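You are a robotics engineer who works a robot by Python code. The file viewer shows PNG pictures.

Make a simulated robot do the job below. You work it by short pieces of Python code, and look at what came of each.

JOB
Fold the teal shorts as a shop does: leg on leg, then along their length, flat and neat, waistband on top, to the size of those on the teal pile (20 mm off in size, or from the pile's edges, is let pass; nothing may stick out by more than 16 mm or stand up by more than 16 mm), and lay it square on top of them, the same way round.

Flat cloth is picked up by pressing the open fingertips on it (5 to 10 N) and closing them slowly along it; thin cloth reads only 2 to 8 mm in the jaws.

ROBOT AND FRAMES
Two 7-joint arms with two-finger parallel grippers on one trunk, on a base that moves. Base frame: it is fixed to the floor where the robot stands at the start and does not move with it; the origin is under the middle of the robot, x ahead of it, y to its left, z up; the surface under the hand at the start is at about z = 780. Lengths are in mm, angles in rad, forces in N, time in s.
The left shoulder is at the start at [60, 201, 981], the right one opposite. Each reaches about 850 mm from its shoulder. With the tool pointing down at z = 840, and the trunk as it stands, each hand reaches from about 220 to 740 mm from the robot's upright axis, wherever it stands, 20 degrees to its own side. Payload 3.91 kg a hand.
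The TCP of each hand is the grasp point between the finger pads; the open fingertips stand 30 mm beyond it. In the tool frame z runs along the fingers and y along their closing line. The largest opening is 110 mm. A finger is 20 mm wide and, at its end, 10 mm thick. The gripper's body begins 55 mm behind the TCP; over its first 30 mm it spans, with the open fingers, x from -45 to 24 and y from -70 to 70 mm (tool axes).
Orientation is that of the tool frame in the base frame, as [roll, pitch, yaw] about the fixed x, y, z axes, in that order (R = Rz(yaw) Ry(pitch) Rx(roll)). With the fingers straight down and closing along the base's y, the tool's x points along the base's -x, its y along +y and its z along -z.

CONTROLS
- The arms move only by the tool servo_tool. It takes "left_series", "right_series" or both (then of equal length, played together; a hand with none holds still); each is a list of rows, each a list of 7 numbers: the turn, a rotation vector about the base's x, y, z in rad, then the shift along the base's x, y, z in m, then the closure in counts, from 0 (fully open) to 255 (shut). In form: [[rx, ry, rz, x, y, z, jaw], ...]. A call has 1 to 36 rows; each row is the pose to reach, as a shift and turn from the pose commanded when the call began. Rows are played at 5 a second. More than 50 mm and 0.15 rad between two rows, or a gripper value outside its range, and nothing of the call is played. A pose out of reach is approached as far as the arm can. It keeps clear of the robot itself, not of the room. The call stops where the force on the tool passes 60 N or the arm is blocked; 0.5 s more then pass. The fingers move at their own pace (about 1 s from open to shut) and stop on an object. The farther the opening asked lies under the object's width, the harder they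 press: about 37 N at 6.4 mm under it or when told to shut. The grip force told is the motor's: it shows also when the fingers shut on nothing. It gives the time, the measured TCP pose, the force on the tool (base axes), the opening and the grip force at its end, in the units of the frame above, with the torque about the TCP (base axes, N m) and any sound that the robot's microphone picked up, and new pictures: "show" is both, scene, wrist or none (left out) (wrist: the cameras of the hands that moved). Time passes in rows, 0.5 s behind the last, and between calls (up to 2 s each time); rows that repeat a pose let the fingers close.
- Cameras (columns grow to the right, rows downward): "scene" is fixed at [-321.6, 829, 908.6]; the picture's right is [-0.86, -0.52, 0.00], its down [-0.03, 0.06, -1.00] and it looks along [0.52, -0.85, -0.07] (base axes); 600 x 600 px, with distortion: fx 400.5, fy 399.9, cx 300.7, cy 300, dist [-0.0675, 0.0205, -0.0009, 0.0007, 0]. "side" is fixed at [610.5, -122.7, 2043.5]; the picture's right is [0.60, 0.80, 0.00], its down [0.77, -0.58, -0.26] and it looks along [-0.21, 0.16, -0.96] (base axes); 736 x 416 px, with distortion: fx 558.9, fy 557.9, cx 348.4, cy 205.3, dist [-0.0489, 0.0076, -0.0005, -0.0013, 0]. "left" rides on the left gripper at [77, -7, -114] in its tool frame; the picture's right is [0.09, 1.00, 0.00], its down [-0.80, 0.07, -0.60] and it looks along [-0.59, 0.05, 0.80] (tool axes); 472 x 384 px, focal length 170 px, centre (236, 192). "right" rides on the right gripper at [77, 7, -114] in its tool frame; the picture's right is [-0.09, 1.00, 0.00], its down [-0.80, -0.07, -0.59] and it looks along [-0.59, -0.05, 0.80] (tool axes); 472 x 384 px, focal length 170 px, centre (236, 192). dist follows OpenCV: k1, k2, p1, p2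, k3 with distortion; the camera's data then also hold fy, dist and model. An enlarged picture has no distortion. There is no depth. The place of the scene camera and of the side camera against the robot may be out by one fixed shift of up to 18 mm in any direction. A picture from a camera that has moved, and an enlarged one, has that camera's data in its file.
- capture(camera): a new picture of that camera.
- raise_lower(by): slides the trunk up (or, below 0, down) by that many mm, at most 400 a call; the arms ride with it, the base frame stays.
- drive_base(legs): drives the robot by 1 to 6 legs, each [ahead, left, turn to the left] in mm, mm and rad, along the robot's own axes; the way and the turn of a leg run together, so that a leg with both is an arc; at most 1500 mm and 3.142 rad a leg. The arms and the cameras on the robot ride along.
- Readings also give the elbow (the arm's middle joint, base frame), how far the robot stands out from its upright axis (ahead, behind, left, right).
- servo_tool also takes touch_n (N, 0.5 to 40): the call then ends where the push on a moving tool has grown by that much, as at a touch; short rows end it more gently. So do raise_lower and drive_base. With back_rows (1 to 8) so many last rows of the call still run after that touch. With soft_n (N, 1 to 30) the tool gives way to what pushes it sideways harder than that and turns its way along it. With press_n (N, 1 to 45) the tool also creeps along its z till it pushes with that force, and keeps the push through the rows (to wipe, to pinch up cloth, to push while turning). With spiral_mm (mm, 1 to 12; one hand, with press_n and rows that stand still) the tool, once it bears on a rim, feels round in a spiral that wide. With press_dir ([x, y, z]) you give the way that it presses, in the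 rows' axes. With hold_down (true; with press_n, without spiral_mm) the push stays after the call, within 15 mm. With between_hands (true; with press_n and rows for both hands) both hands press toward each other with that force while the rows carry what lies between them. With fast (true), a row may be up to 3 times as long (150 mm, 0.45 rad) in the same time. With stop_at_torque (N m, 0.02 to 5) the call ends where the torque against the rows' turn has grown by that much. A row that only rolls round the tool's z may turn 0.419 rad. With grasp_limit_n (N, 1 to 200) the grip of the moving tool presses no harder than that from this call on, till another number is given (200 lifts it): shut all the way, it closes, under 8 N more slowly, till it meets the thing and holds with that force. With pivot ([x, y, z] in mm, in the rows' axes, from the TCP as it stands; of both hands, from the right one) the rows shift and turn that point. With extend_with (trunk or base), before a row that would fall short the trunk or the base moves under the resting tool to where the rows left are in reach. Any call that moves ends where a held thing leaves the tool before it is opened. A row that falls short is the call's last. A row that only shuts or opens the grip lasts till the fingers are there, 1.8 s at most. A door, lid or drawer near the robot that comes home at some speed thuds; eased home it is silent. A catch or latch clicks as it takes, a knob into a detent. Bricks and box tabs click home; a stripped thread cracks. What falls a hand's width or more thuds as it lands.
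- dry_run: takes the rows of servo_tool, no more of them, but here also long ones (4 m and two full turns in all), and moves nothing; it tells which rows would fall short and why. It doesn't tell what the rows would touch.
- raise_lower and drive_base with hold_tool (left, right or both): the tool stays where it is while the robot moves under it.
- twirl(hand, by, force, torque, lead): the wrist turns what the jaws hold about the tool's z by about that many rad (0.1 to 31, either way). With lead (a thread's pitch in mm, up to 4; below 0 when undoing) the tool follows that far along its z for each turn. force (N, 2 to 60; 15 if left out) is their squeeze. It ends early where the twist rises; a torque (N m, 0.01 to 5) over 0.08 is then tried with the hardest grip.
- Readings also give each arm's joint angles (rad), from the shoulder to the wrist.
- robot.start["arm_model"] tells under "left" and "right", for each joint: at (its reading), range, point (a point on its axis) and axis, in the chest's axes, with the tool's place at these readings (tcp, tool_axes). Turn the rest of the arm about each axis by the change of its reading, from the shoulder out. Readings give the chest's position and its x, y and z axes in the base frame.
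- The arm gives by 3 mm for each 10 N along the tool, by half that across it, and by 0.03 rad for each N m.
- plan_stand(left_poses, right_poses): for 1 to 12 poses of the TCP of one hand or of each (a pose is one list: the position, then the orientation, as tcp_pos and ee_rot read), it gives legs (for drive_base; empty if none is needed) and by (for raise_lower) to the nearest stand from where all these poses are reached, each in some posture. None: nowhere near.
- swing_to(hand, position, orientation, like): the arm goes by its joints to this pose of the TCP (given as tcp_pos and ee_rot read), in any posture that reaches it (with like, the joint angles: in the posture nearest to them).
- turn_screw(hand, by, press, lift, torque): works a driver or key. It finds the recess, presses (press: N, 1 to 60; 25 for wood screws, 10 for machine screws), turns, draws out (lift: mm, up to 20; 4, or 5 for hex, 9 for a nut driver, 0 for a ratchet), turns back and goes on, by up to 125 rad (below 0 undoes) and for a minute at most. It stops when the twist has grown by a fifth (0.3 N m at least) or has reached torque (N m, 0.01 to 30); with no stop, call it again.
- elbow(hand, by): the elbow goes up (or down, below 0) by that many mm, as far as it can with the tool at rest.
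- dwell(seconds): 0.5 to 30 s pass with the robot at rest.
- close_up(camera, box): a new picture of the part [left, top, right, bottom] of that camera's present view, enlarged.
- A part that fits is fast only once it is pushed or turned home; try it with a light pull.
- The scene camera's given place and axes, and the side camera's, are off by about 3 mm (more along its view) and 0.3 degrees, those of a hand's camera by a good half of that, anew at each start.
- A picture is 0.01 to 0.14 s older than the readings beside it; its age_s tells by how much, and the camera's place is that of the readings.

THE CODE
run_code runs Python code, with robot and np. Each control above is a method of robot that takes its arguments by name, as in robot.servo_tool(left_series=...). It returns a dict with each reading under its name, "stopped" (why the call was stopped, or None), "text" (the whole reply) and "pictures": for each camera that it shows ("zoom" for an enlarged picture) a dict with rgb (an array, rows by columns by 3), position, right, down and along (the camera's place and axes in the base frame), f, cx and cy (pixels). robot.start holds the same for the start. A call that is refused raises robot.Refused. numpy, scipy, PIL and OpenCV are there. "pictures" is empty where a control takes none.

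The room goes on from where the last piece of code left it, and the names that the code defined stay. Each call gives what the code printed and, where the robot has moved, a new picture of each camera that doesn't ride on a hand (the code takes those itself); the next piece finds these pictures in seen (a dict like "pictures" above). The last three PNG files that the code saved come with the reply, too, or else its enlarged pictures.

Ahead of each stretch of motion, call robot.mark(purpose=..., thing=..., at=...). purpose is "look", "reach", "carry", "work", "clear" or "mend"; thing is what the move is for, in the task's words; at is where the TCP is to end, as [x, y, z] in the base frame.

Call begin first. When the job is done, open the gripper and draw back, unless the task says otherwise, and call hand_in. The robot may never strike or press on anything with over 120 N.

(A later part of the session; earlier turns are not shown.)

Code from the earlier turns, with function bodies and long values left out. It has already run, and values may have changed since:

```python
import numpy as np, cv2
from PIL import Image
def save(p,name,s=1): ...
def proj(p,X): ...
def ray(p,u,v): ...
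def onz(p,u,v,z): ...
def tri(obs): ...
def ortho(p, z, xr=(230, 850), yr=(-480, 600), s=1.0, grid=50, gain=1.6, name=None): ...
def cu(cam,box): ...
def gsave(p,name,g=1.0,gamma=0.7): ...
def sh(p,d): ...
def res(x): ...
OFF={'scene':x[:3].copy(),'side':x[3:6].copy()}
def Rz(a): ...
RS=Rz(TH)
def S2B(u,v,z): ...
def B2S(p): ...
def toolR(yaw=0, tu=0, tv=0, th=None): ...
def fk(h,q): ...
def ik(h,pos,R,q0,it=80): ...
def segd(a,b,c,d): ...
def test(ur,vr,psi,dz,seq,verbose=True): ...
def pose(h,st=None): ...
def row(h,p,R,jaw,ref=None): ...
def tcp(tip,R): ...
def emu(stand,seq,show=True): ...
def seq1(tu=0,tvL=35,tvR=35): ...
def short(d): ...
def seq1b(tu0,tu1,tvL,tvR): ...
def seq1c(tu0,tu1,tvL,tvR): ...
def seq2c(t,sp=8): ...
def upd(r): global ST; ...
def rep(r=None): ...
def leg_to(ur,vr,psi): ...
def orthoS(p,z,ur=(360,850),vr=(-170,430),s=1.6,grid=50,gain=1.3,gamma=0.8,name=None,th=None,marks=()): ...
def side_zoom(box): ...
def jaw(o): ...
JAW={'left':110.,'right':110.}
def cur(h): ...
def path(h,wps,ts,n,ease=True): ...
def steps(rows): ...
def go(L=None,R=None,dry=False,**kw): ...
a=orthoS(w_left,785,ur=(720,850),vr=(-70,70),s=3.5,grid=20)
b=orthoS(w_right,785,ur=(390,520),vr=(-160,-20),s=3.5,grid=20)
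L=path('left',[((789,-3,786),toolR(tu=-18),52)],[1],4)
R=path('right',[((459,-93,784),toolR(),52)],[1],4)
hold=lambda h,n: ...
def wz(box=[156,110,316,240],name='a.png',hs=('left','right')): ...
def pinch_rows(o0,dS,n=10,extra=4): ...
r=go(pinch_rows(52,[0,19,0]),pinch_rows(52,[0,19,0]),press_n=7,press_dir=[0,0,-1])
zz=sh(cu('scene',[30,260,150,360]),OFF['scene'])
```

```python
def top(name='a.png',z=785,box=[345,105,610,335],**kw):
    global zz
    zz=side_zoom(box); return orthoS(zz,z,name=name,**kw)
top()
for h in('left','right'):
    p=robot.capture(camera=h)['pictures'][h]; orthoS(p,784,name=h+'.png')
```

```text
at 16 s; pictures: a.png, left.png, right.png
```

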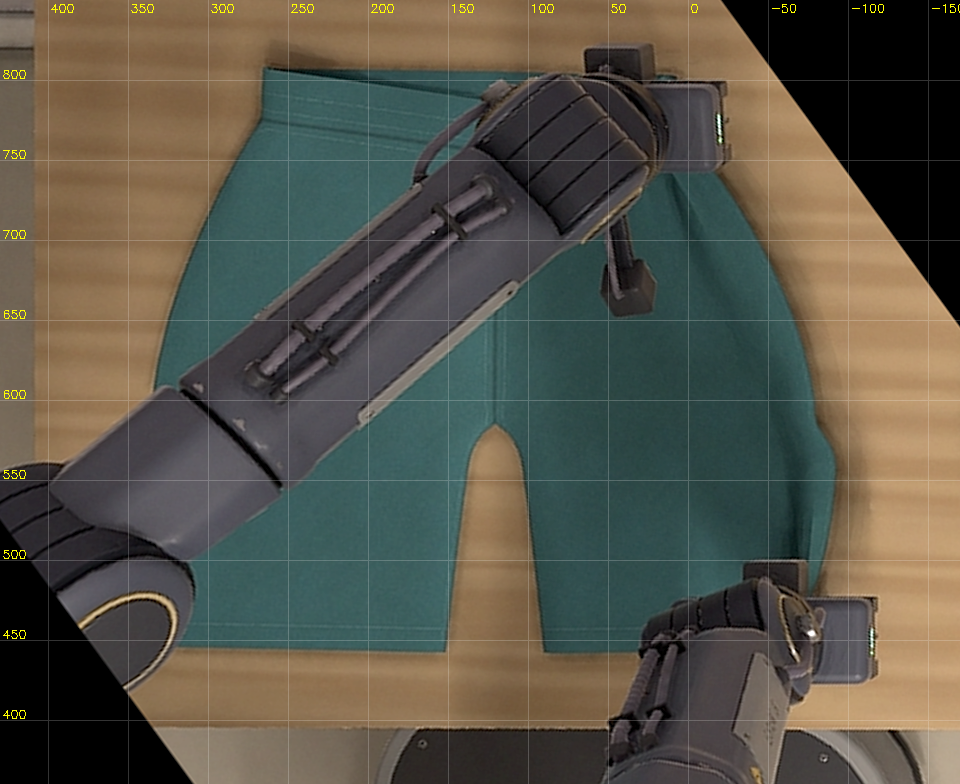

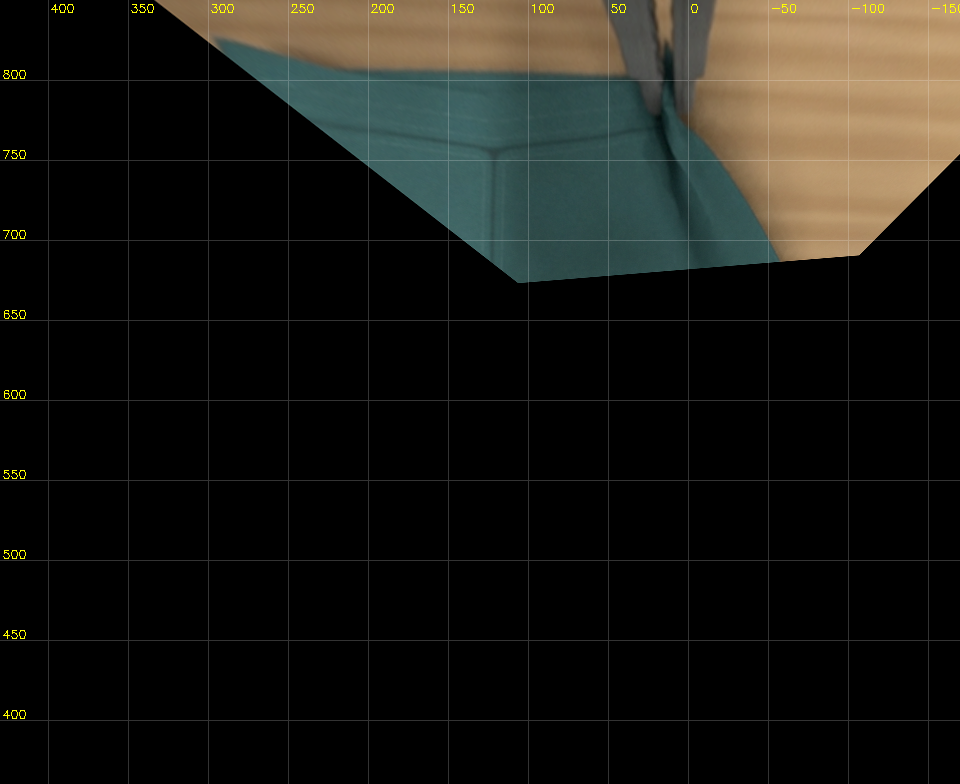

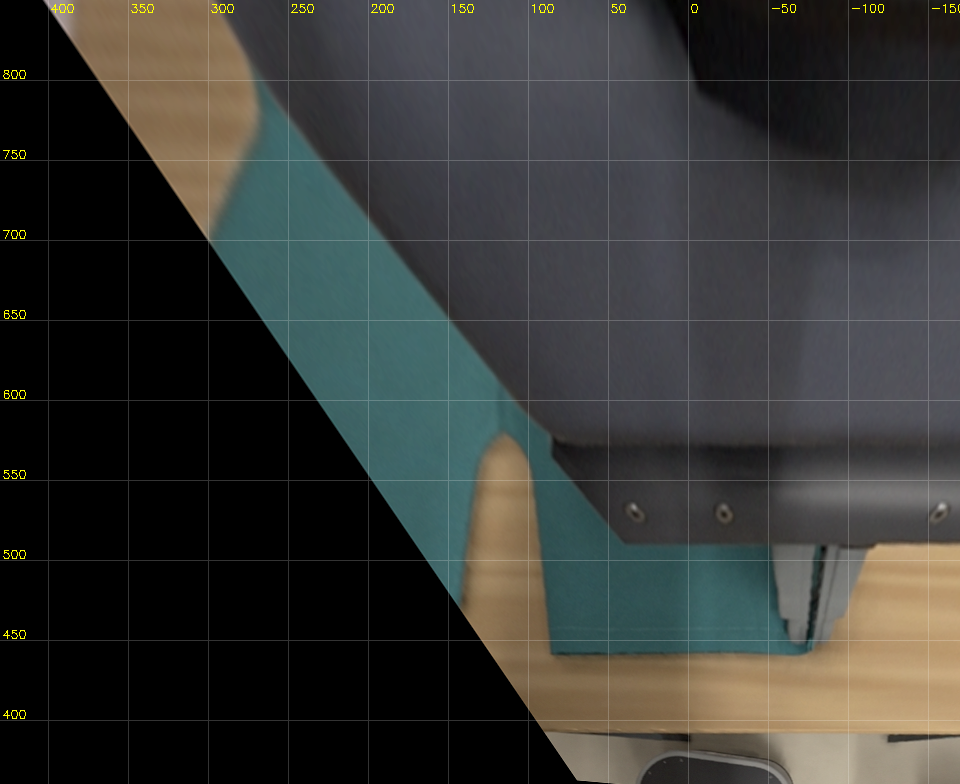

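```python
def arc1(phi,h):
    f=np.radians(phi); s=np.clip((phi-45)/125,0,1); s=s*s*(3-2*s)
    if h=='left': r0,r1,rz,u,tu=107.7,99,97,787.5,-18; z0=785
    else: r0,r1,rz,u,tu=194,187,178,458.8,0; z0=783
    r=r0 if phi<90 else r1
    return ((u,120-r*np.cos(f),z0+rz*np.sin(f)+(797-z0)*phi/180*(1-np.sin(f))),toolR(tu=tu,tv=38*s),0)
phs=[15,30,45,60,75,90,105,120,135,150]
L=path('left',[arc1(p,'left') for p in phs],[p/150 for p in phs],24)
R=path('right',[arc1(p,'right') for p in phs],[p/150 for p in phs],24)
ext=lambda h:[row(h,tcp(w[0],w[1]),w[1],255) for w in [arc1(165,h),arc1(180,h)]]+[row(h,tcp(np.array(arc1(180,h)[0])+[0,65,12],arc1(180,h)[1]),arc1(180,h)[1],170)]
print(steps(L),steps(R))
d=robot.dry_run(left_series=L+ext('left'),right_series=R+ext('right')); print(d['text'])
if short(d)=='OK':
    robot.mark(purpose='work',thing='teal shorts: fold leg on leg',at=list(map(float,tcp(*arc1(180,'right')[:2]))))
    r=go(L,R); top(); wz(name='b.png',box=[100,60,372,280])
    zs=sh(cu('scene',[0,220,160,380]),OFF['scene']); gsave(zs,'c.png',1.6)
```

```text
(np.float64(16.4), np.float64(0.059)) (np.float64(28.3), np.float64(0.059))
every row is in reach
left tip S [787.6 208.1 836.8] zS [ 0.25 -0.57 -0.78] F [-1.9  0.2  0. ] open 3.9 gf 37.1
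right tip S [458.7 282.5 875.9] zS [ 0.   -0.58 -0.82] F [ 0.3 -0.4 -1.3] open 3.3 gf 37.1
at 22 s; pictures: scene, side, a.png, b.png, c.png
```

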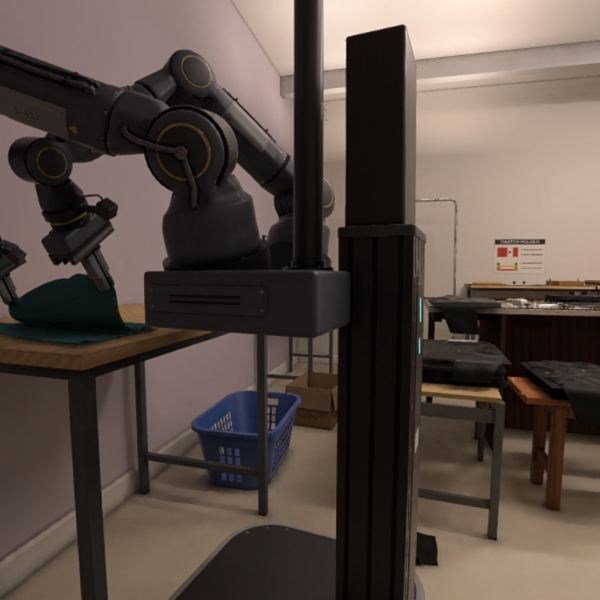

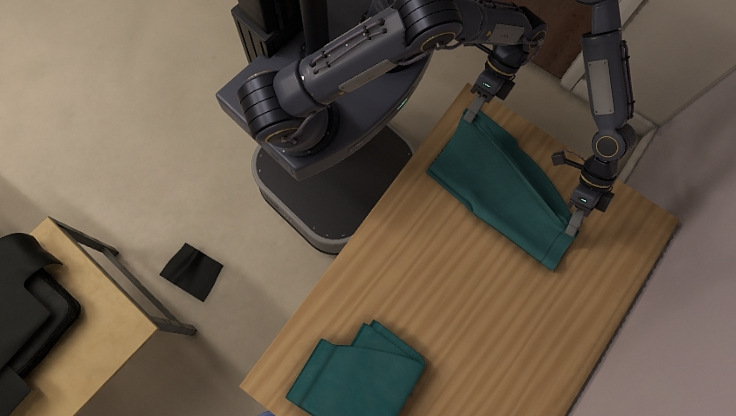

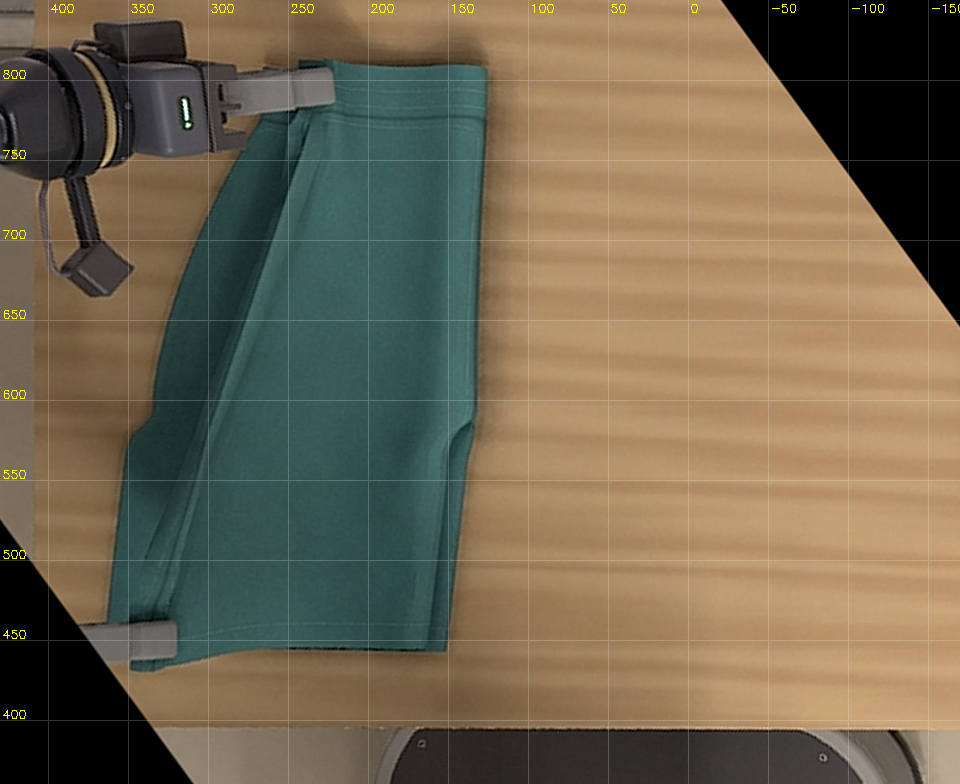

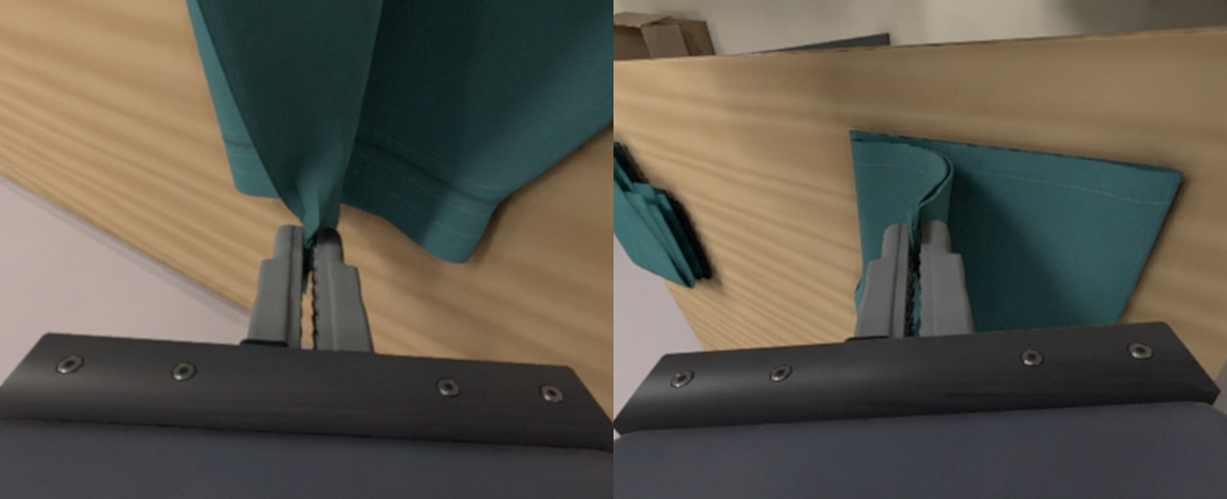

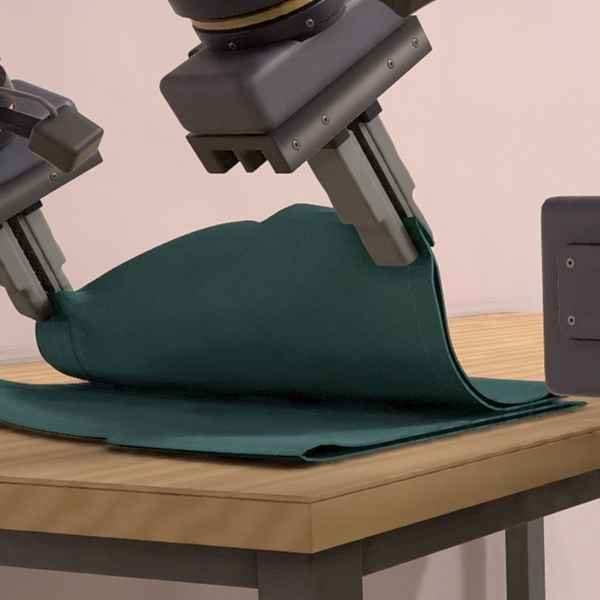

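```python
z_a=side_zoom([415,130,495,215]); a=orthoS(z_a,786,ur=(420,620),vr=(110,250),s=4,grid=10)
z_b=cu('right',[180,90,290,180]); b=orthoS(z_b,786,ur=(420,620),vr=(110,250),s=4,grid=10)
Image.fromarray(np.hstack([a,b])).save('a.png')
z_c=side_zoom([505,195,605,280]); a=orthoS(z_c,792,ur=(700,840),vr=(100,300),s=4,grid=10,name='b.png')
z_d=cu('left',[150,60,330,210]); gsave(z_d,'c.png',1.5)
```

```text
at 22 s; pictures: a.png, b.png, c.png
```

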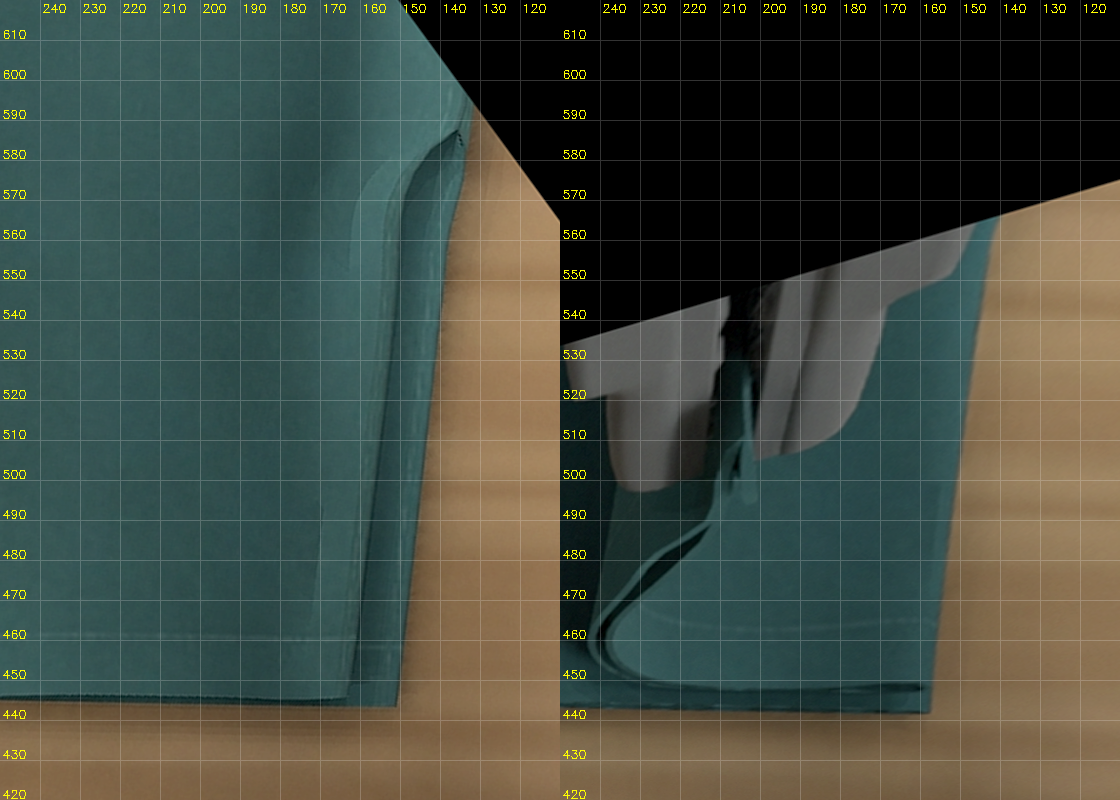

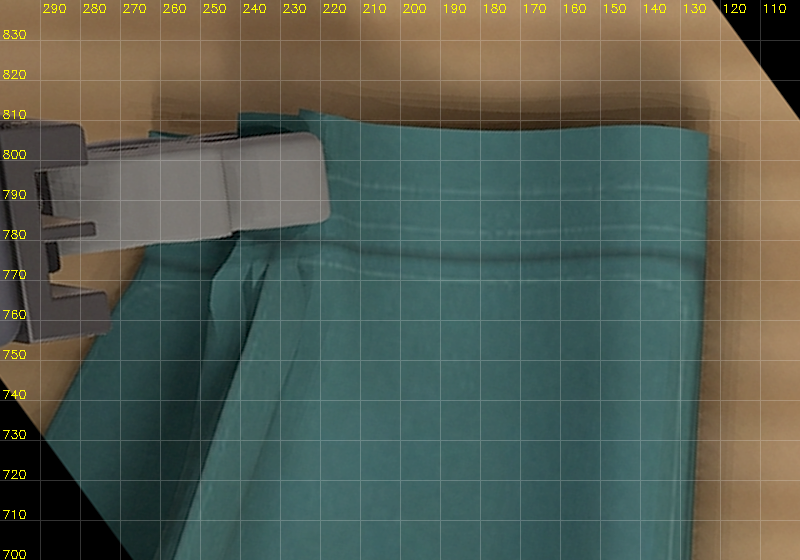

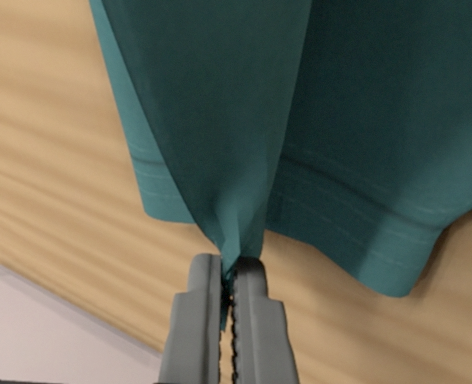

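```python
L=path('left',[((787.5,216,818),toolR(tu=-18,tv=39),0),((787.5,219,802),toolR(tu=-18,tv=40),0)],[.55,1],8)
R=path('right',[((460,309,835),toolR(tv=39),0),((461,323,799),toolR(tv=40),0)],[.55,1],8)
r=go(L,R); top(); wz(name='b.png',box=[120,80,352,260])
zs=sh(cu('scene',[0,240,150,380]),OFF['scene']); gsave(zs,'c.png',1.6)
```

```text
left tip S [787.2 219.4 801.1] zS [ 0.24 -0.64 -0.73] F [-1.8  0.6  0.9] open 3.9 gf 37.0
right tip S [460.2 322.7 799. ] zS [-0.   -0.65 -0.76] F [-0.5  0.5 -0.7] open 3.3 gf 36.8
at 24 s; pictures: scene, side, a.png, b.png, c.png
```

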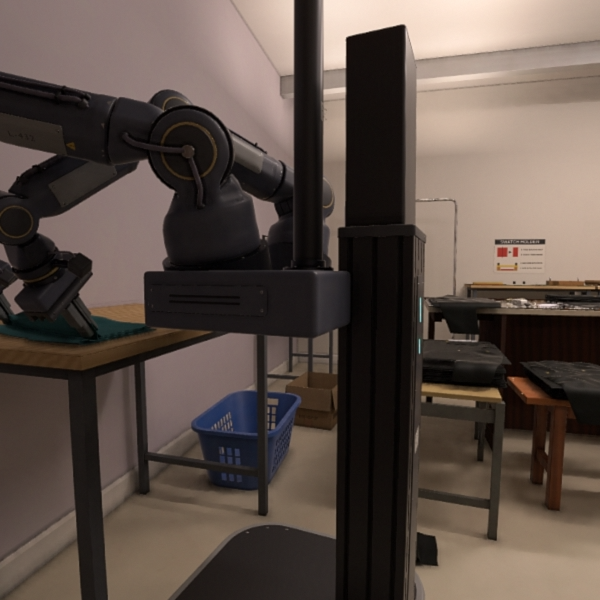

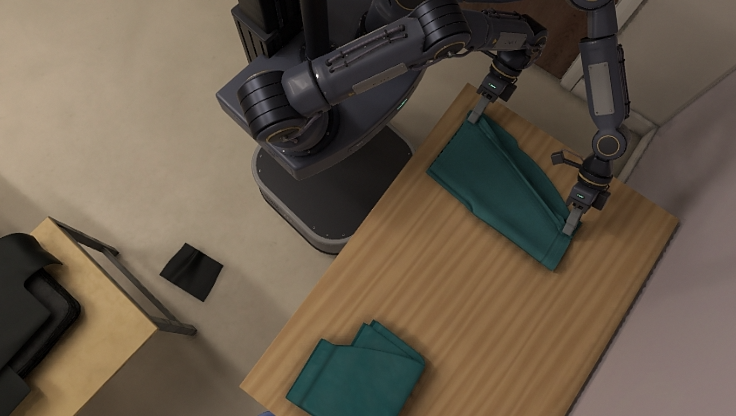

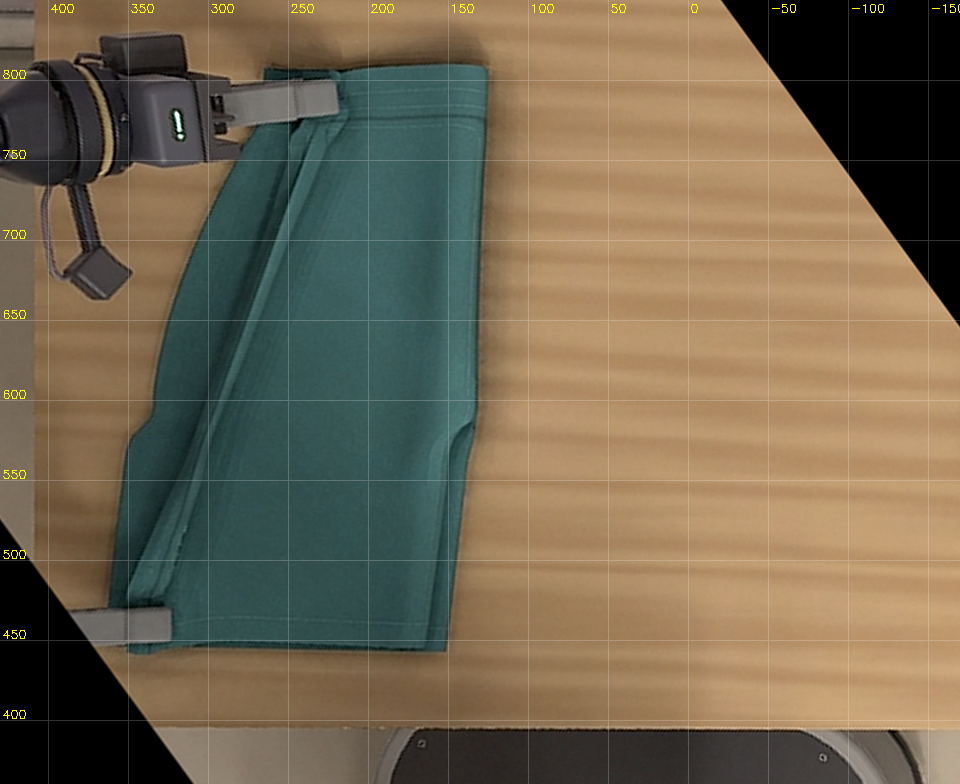

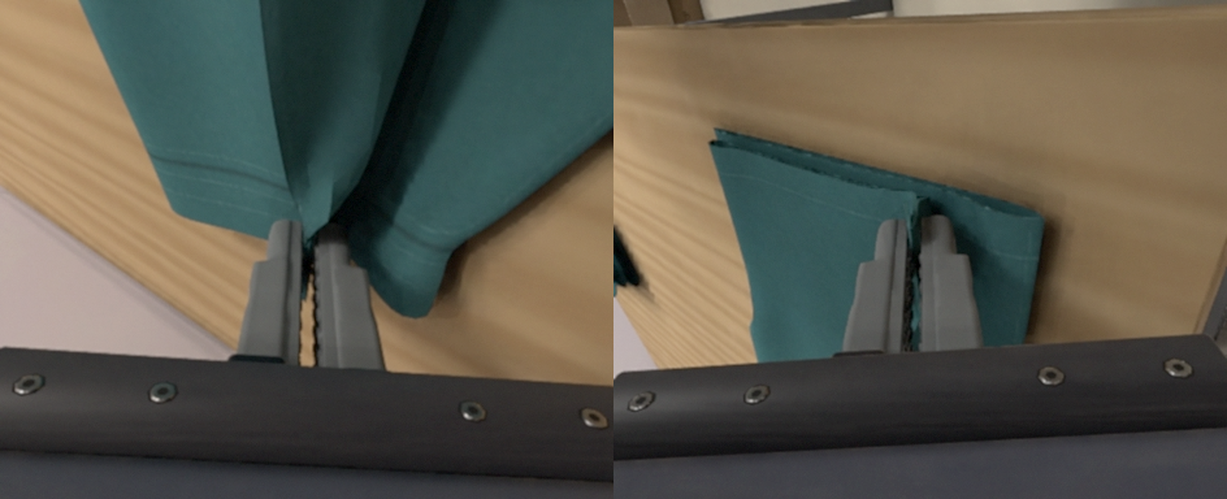

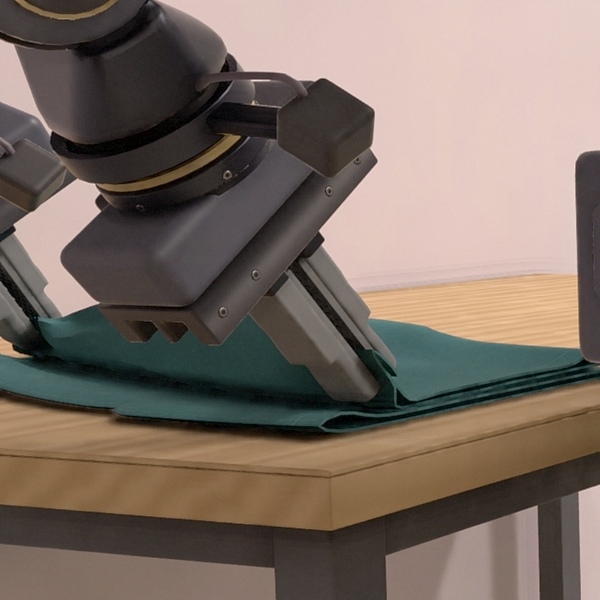

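```python
robot.mark(purpose='clear',thing='teal shorts, folded leg',at=list(map(float,tcp((461,385,835),toolR(tv=30)))))
L=path('left',[((787.5,222,806),toolR(tu=-18,tv=40),16),((787.5,232,814),toolR(tu=-18,tv=39),34),((787.5,262,822),toolR(tu=-18,tv=36),40),((787.5,290,845),toolR(tu=-18,tv=32),44)],[.2,.42,.75,1],14,ease=False)
R=path('right',[((461,326,803),toolR(tv=40),16),((461,335,810),toolR(tv=39),34),((461,365,815),toolR(tv=35),40),((461,390,835),toolR(tv=30),44)],[.2,.42,.75,1],14,ease=False)
d=robot.dry_run(left_series=L,right_series=R); print(d['text'])
if short(d)=='OK':
    r=go(L,R); top(); wz(name='b.png',box=[60,40,372,260])
    zs=sh(cu('scene',[0,240,150,380]),OFF['scene']); gsave(zs,'c.png',1.6)
```

```text
every row is in reach
left tip S [789.2 291.1 845. ] zS [ 0.26 -0.53 -0.81] F [-0.2 -0.1 -0.2] open 43.9 gf 0.0
right tip S [461.6 391.5 834.2] zS [ 0.   -0.5  -0.87] F [-0.2 -0.2 -0.8] open 44.1 gf 0.1
at 27 s; pictures: scene, side, a.png, b.png, c.png
```

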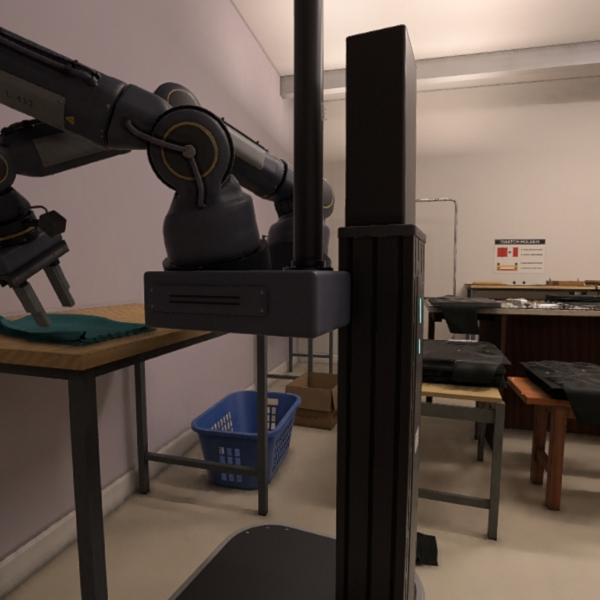

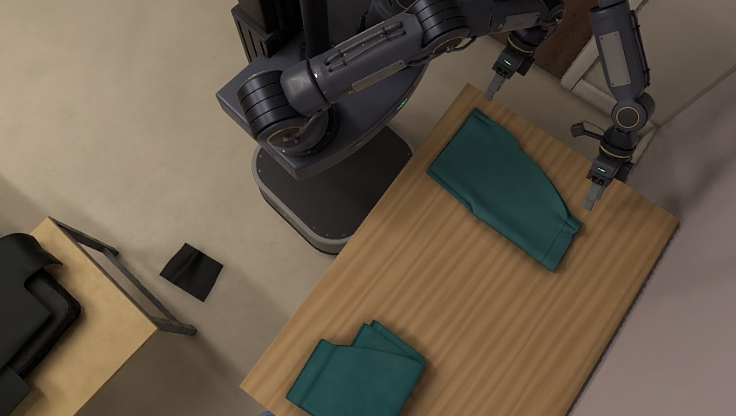

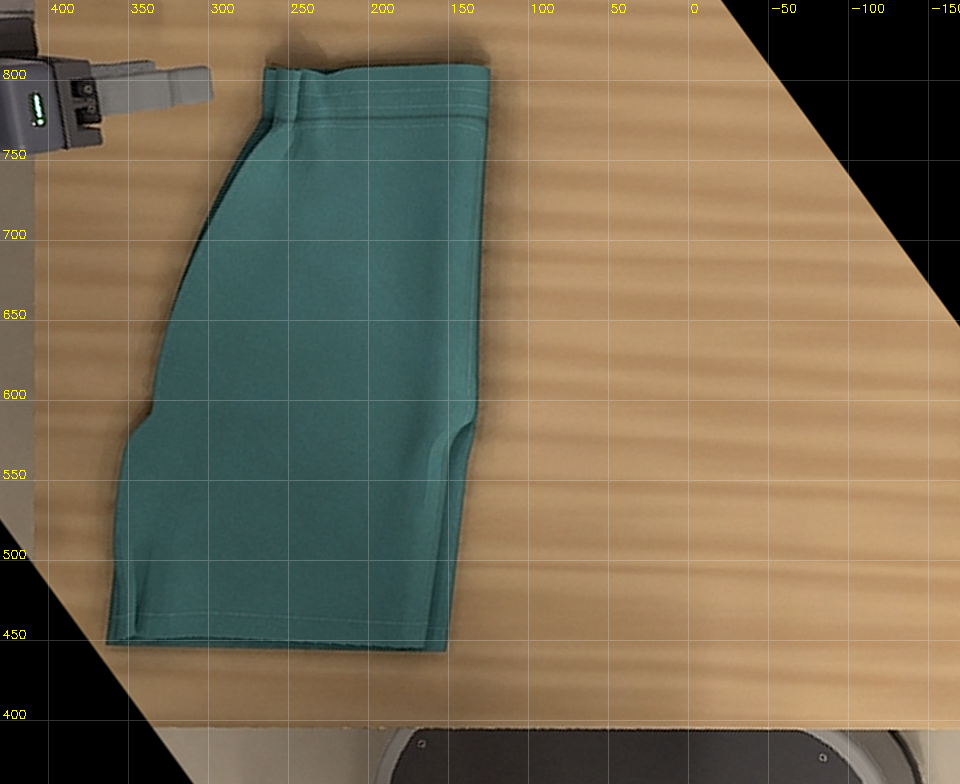

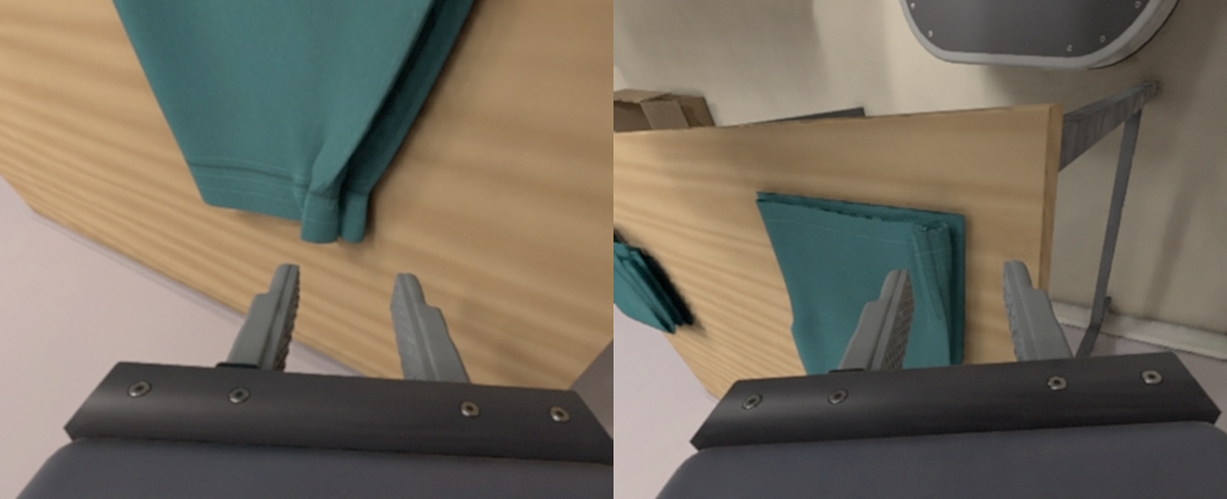

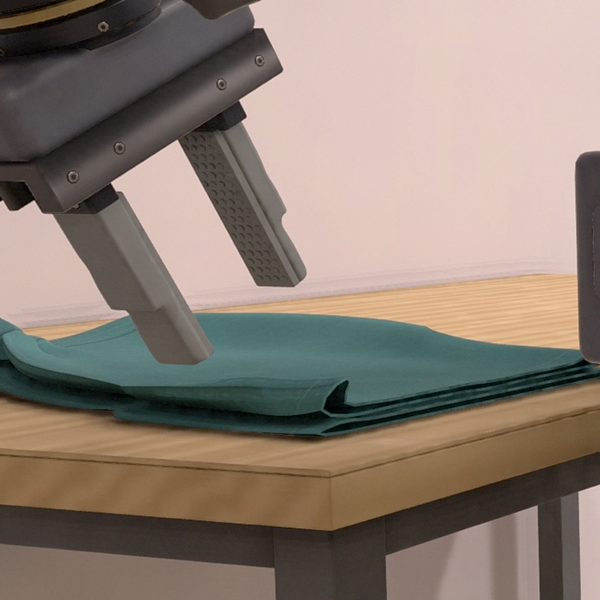

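```python
z_c=side_zoom([520,195,605,280]); a=orthoS(z_c,797,ur=(720,840),vr=(100,300),s=4,grid=10)
z_a=side_zoom([415,95,520,215]); b=orthoS(z_a,790,ur=(420,540),vr=(130,390),s=800/260,grid=10)
Image.fromarray(np.vstack([a,b[:,:800]])).save('a.png')
z_d=cu('left',[150,110,260,200]); gsave(z_d,'b.png',1.5)
zs=sh(cu('scene',[0,285,100,365]),OFF['scene']); gsave(zs,'c.png',1.8)
```

```text
at 27 s; pictures: a.png, b.png, c.png
```

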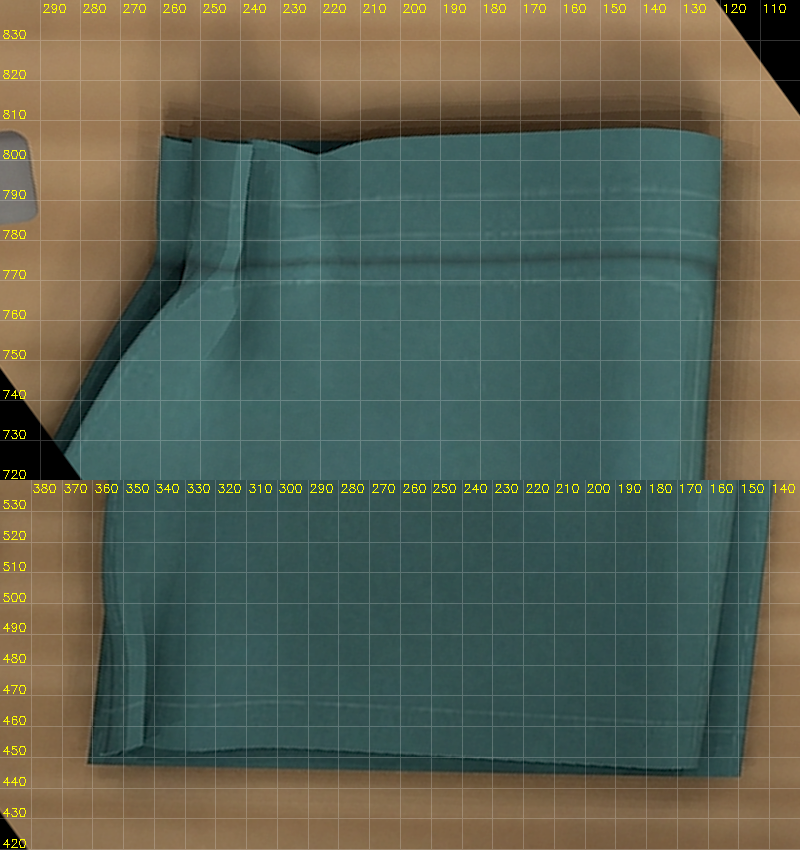

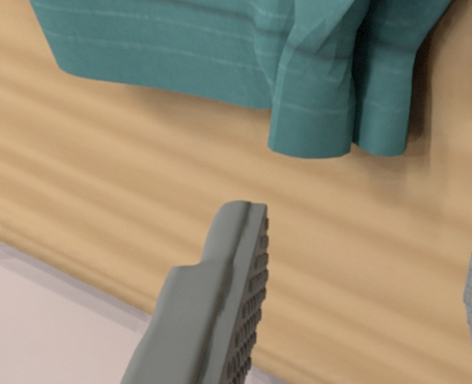

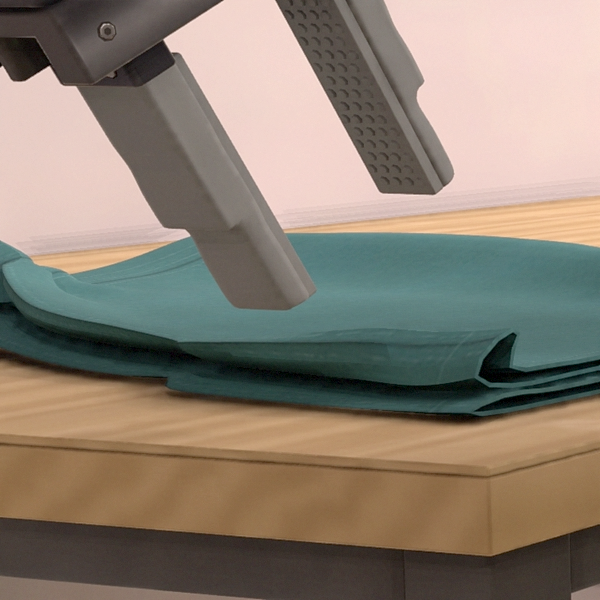

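```python
def onv(p,u_,v_,vS):
    d=B2S(ray(p,u_,v_)); o=B2S(p['position']); return o+d*(vS-o[1])/d[1]
def onu(p,u_,v_,uS):
    d=B2S(ray(p,u_,v_)); o=B2S(p['position']); return o+d*(uS-o[0])/d[0]
print('waist corner top',onv(zs,2,243,245),'hem curl',onu(zs,516,333,452),'hem seam low',onu(zs,475,414,447),'stack',onu(zs,590,362,452))
print('left cam loop top',onu(z_d,311,158,805),onu(z_d,380,155,805),onu(z_d,65,72,806),onu(z_d,200,97,806))
def seq2d(t,t2,yaw=-90):
    rp=((560,-60,900),toolR(90))
    return [('a',((790,260,880),toolR(yaw/2,tv=10)),((480,170,900),toolR(30))),
('pre',((791,195,840),toolR(yaw,tu=6)),rp),
('pick2',((791,195,784),toolR(yaw,tu=6)),rp),
('mid2',((590,200,960),toolR(yaw,-t/3)),rp),
('rel2',((430,205,800),toolR(yaw-3,-t)),rp),
('out2',((375,205,797),toolR(yaw-3,-t2)),rp)]
for dz in(90,0,-60):
    for t,t2 in((20,10),(35,20)):
        print(dz,t,t2,short(emu((129.8,193,-8,dz),seq2d(t,t2),False)))
```

```text
waist corner top [775.14054475 245.         808.63009927] hem curl [452.         345.14105237 801.07776935] hem seam low [447.         366.37509978 781.13325366] stack [452.         316.67728323 788.07285094]
left cam loop top [805.         242.02535462 805.3180509 ] [805.         259.63452468 795.07730906] [806.         133.47313382 802.99858757] [806.         188.88801794 793.97369631]
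90 20 10 left row 6 (row 6: the arm would meet the robot's body; short by 29.0 mm and 0.122 rad
90 35 20 left row 5, 6 (row 5: the arm would meet the robot's body; short by 15.0 mm and 0.017 rad
0 20 10 OK
0 35 20 OK
-60 20 10 OK
-60 35 20 OK
at 27 s; pictures: scene, side
```

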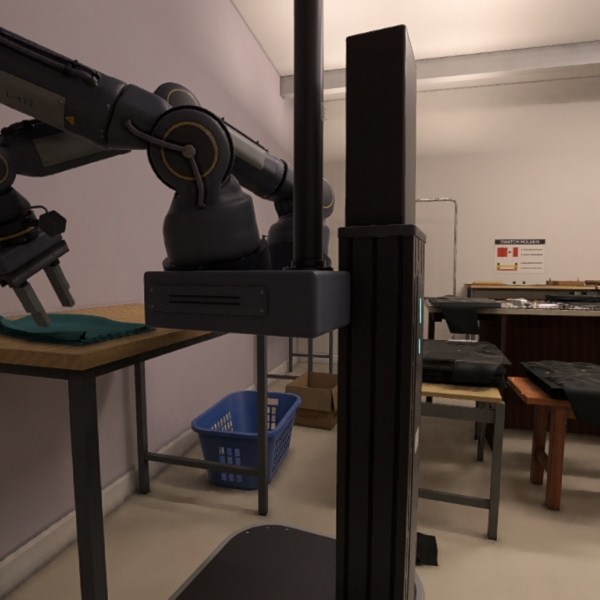

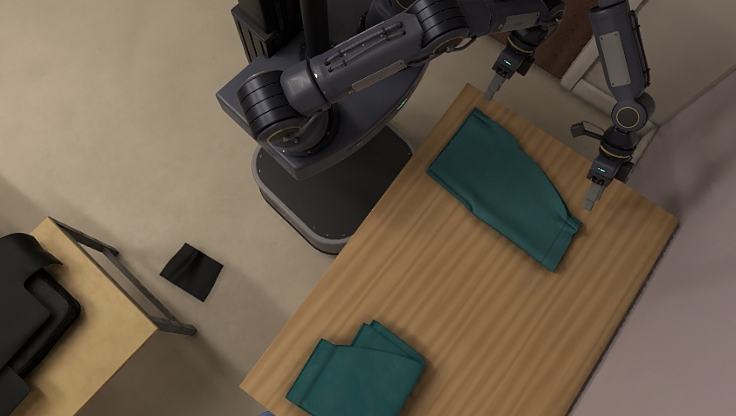

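```python
L=path('left',[((790,250,890),toolR(-45,tu=-6,tv=14),46),((790,198,905),toolR(-90,tu=6),48)],[.5,1],20)
R=path('right',[((480,250,900),toolR(30,tv=16),50),((560,-40,950),toolR(90),56)],[.4,1],20)
print(steps(L),steps(R))
d=robot.dry_run(left_series=L,right_series=R); print(d['text'])
if short(d)=='OK':
    robot.mark(purpose='reach',thing='waistband of the teal shorts',at=list(map(float,tcp((790,198,783),toolR(-90,tu=6)))))
    r=go(L,R)
    r=upd(robot.raise_lower(by=-85)); rep(r)
    wl=cu('left',[110,50,360,250]); gsave(wl,'b.png',1.3); orthoS(wl,790,ur=(700,860),vr=(100,300),s=4,grid=10,name='a.png')
```

```text
(np.float64(8.3), np.float64(0.098)) (np.float64(31.3), np.float64(0.108))
every row is in reach
left tip S [788.9 196.1 905.7] zS [-0.11  0.   -0.99] F [-0.5  0.8 -0.2] open 47.0 gf 0.1
right tip S [560.1 -41.5 950. ] zS [-0. -0. -1.] F [-0.8  1.  -0.4] open 55.3 gf 0.0
left tip S [789.4 198.2 821.6] zS [-0.11  0.   -0.99] F [-0.5  1.4 -0.3] open 47.0 gf 0.1
right tip S [561.9 -41.1 867.1] zS [-0. -0. -1.] F [ 0.4 -0.4 -0.2] open 55.3 gf 0.0
at 34 s; pictures: scene, side, b.png, a.png
```

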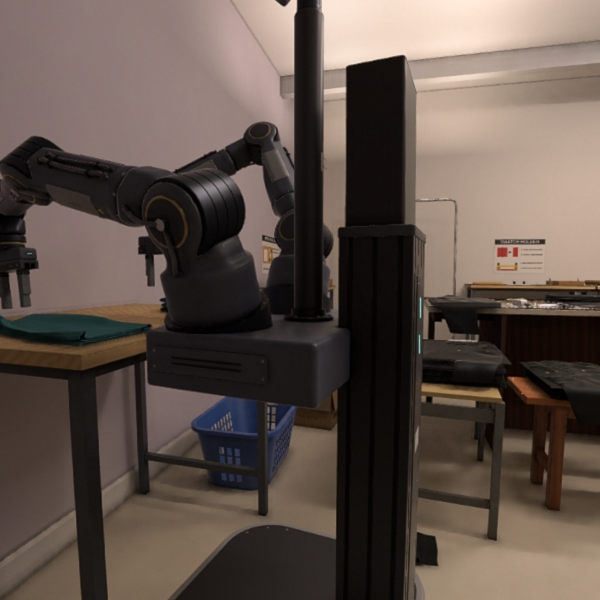

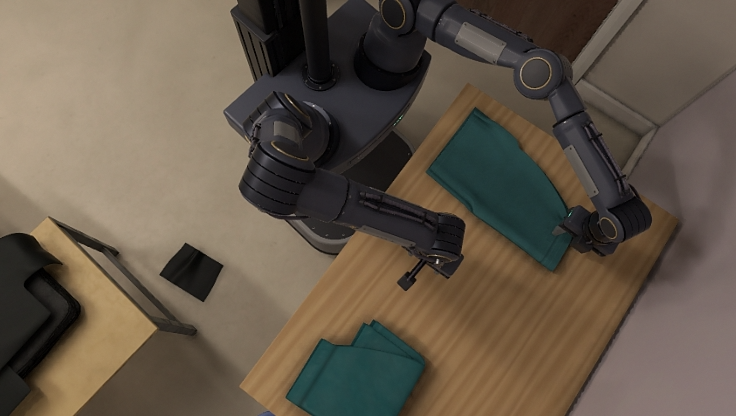

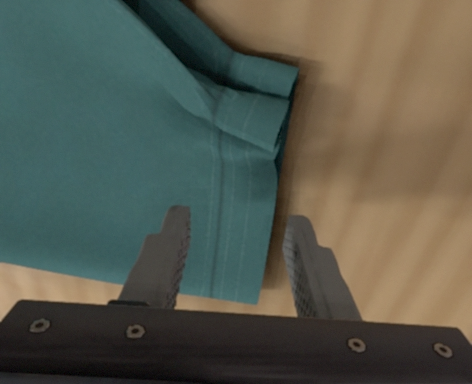

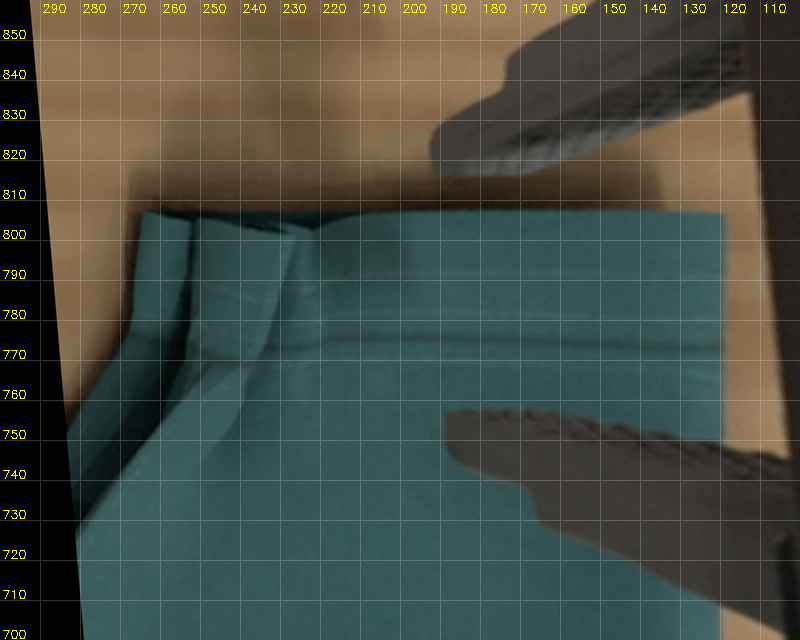

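```python
L=path('left',[((790.5,197,787),toolR(-90,tu=6),48)],[1],4)
r=go(L)
r=go(hold('left',5),press_n=7,press_dir=[0,0,-1]); print(r['left_torque'],B2S(r['left_torque']))
wz(hs=('left',),box=[146,100,326,250])
```

```text
left tip S [790.2 195.2 785.2] zS [-0.11  0.   -0.99] F [-1.  -0.3  0.7] open 47.0 gf 0.7
right tip S [562.  -40.3 866.3] zS [-0. -0. -1.] F [-0.2 -0.1 -0.2] open 55.3 gf 0.0
left tip S [789.2 196.  784.4] zS [-0.1   0.   -0.99] F [-0.4 -0.1  7.7] open 46.8 gf 0.1
right tip S [561.8 -40.3 866.1] zS [-0. -0. -1.] F [ 0.1 -0.7  0.4] open 55.3 gf 0.0
[0.02, -0.05, -0.01] [ 0.0046948  -0.05364661 -0.01      ]
at 37 s; pictures: scene, side, a.png
```

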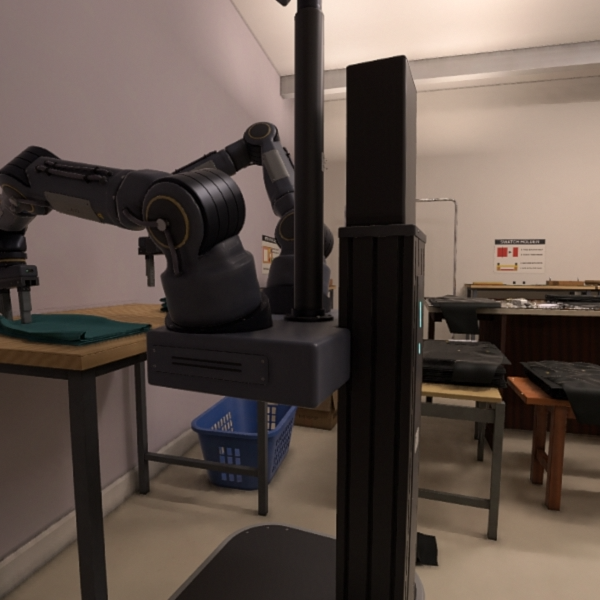

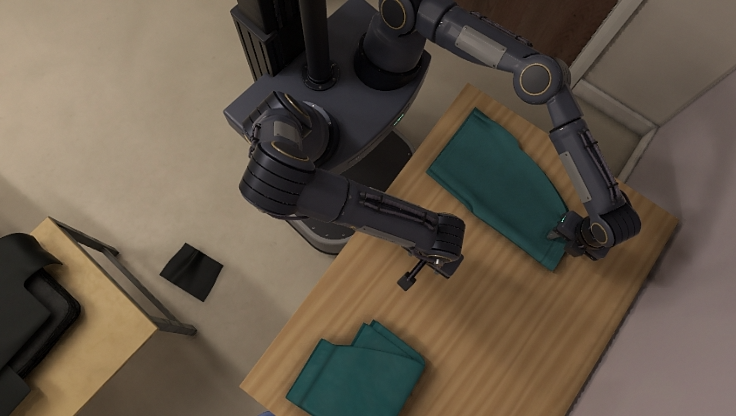

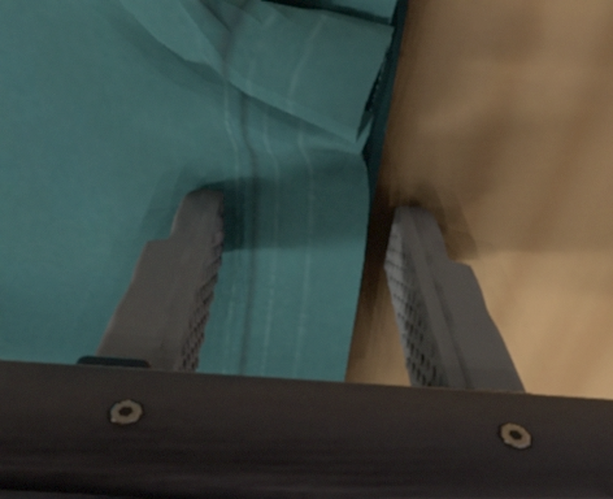

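```python
r=go(pinch_rows(47,[-19,0,0],n=10,extra=6),press_n=7,press_dir=[0,0,-1])
wz(hs=('left',),box=[146,90,326,240],name='b.png'); top(vr=(60,420),s=1.8)
zs=sh(cu('scene',[0,270,100,360]),OFF['scene']); gsave(zs,'c.png',1.8)
```

```text
left tip S [772.6 196.6 785.9] zS [-0.1  -0.   -0.99] F [1.9 0.6 6.4] open 6.9 gf 30.7
right tip S [561.9 -40.3 866.2] zS [-0. -0. -1.] F [-0.5  0.4 -0.2] open 55.3 gf 0.1
at 40 s; pictures: scene, side, b.png, a.png, c.png
```

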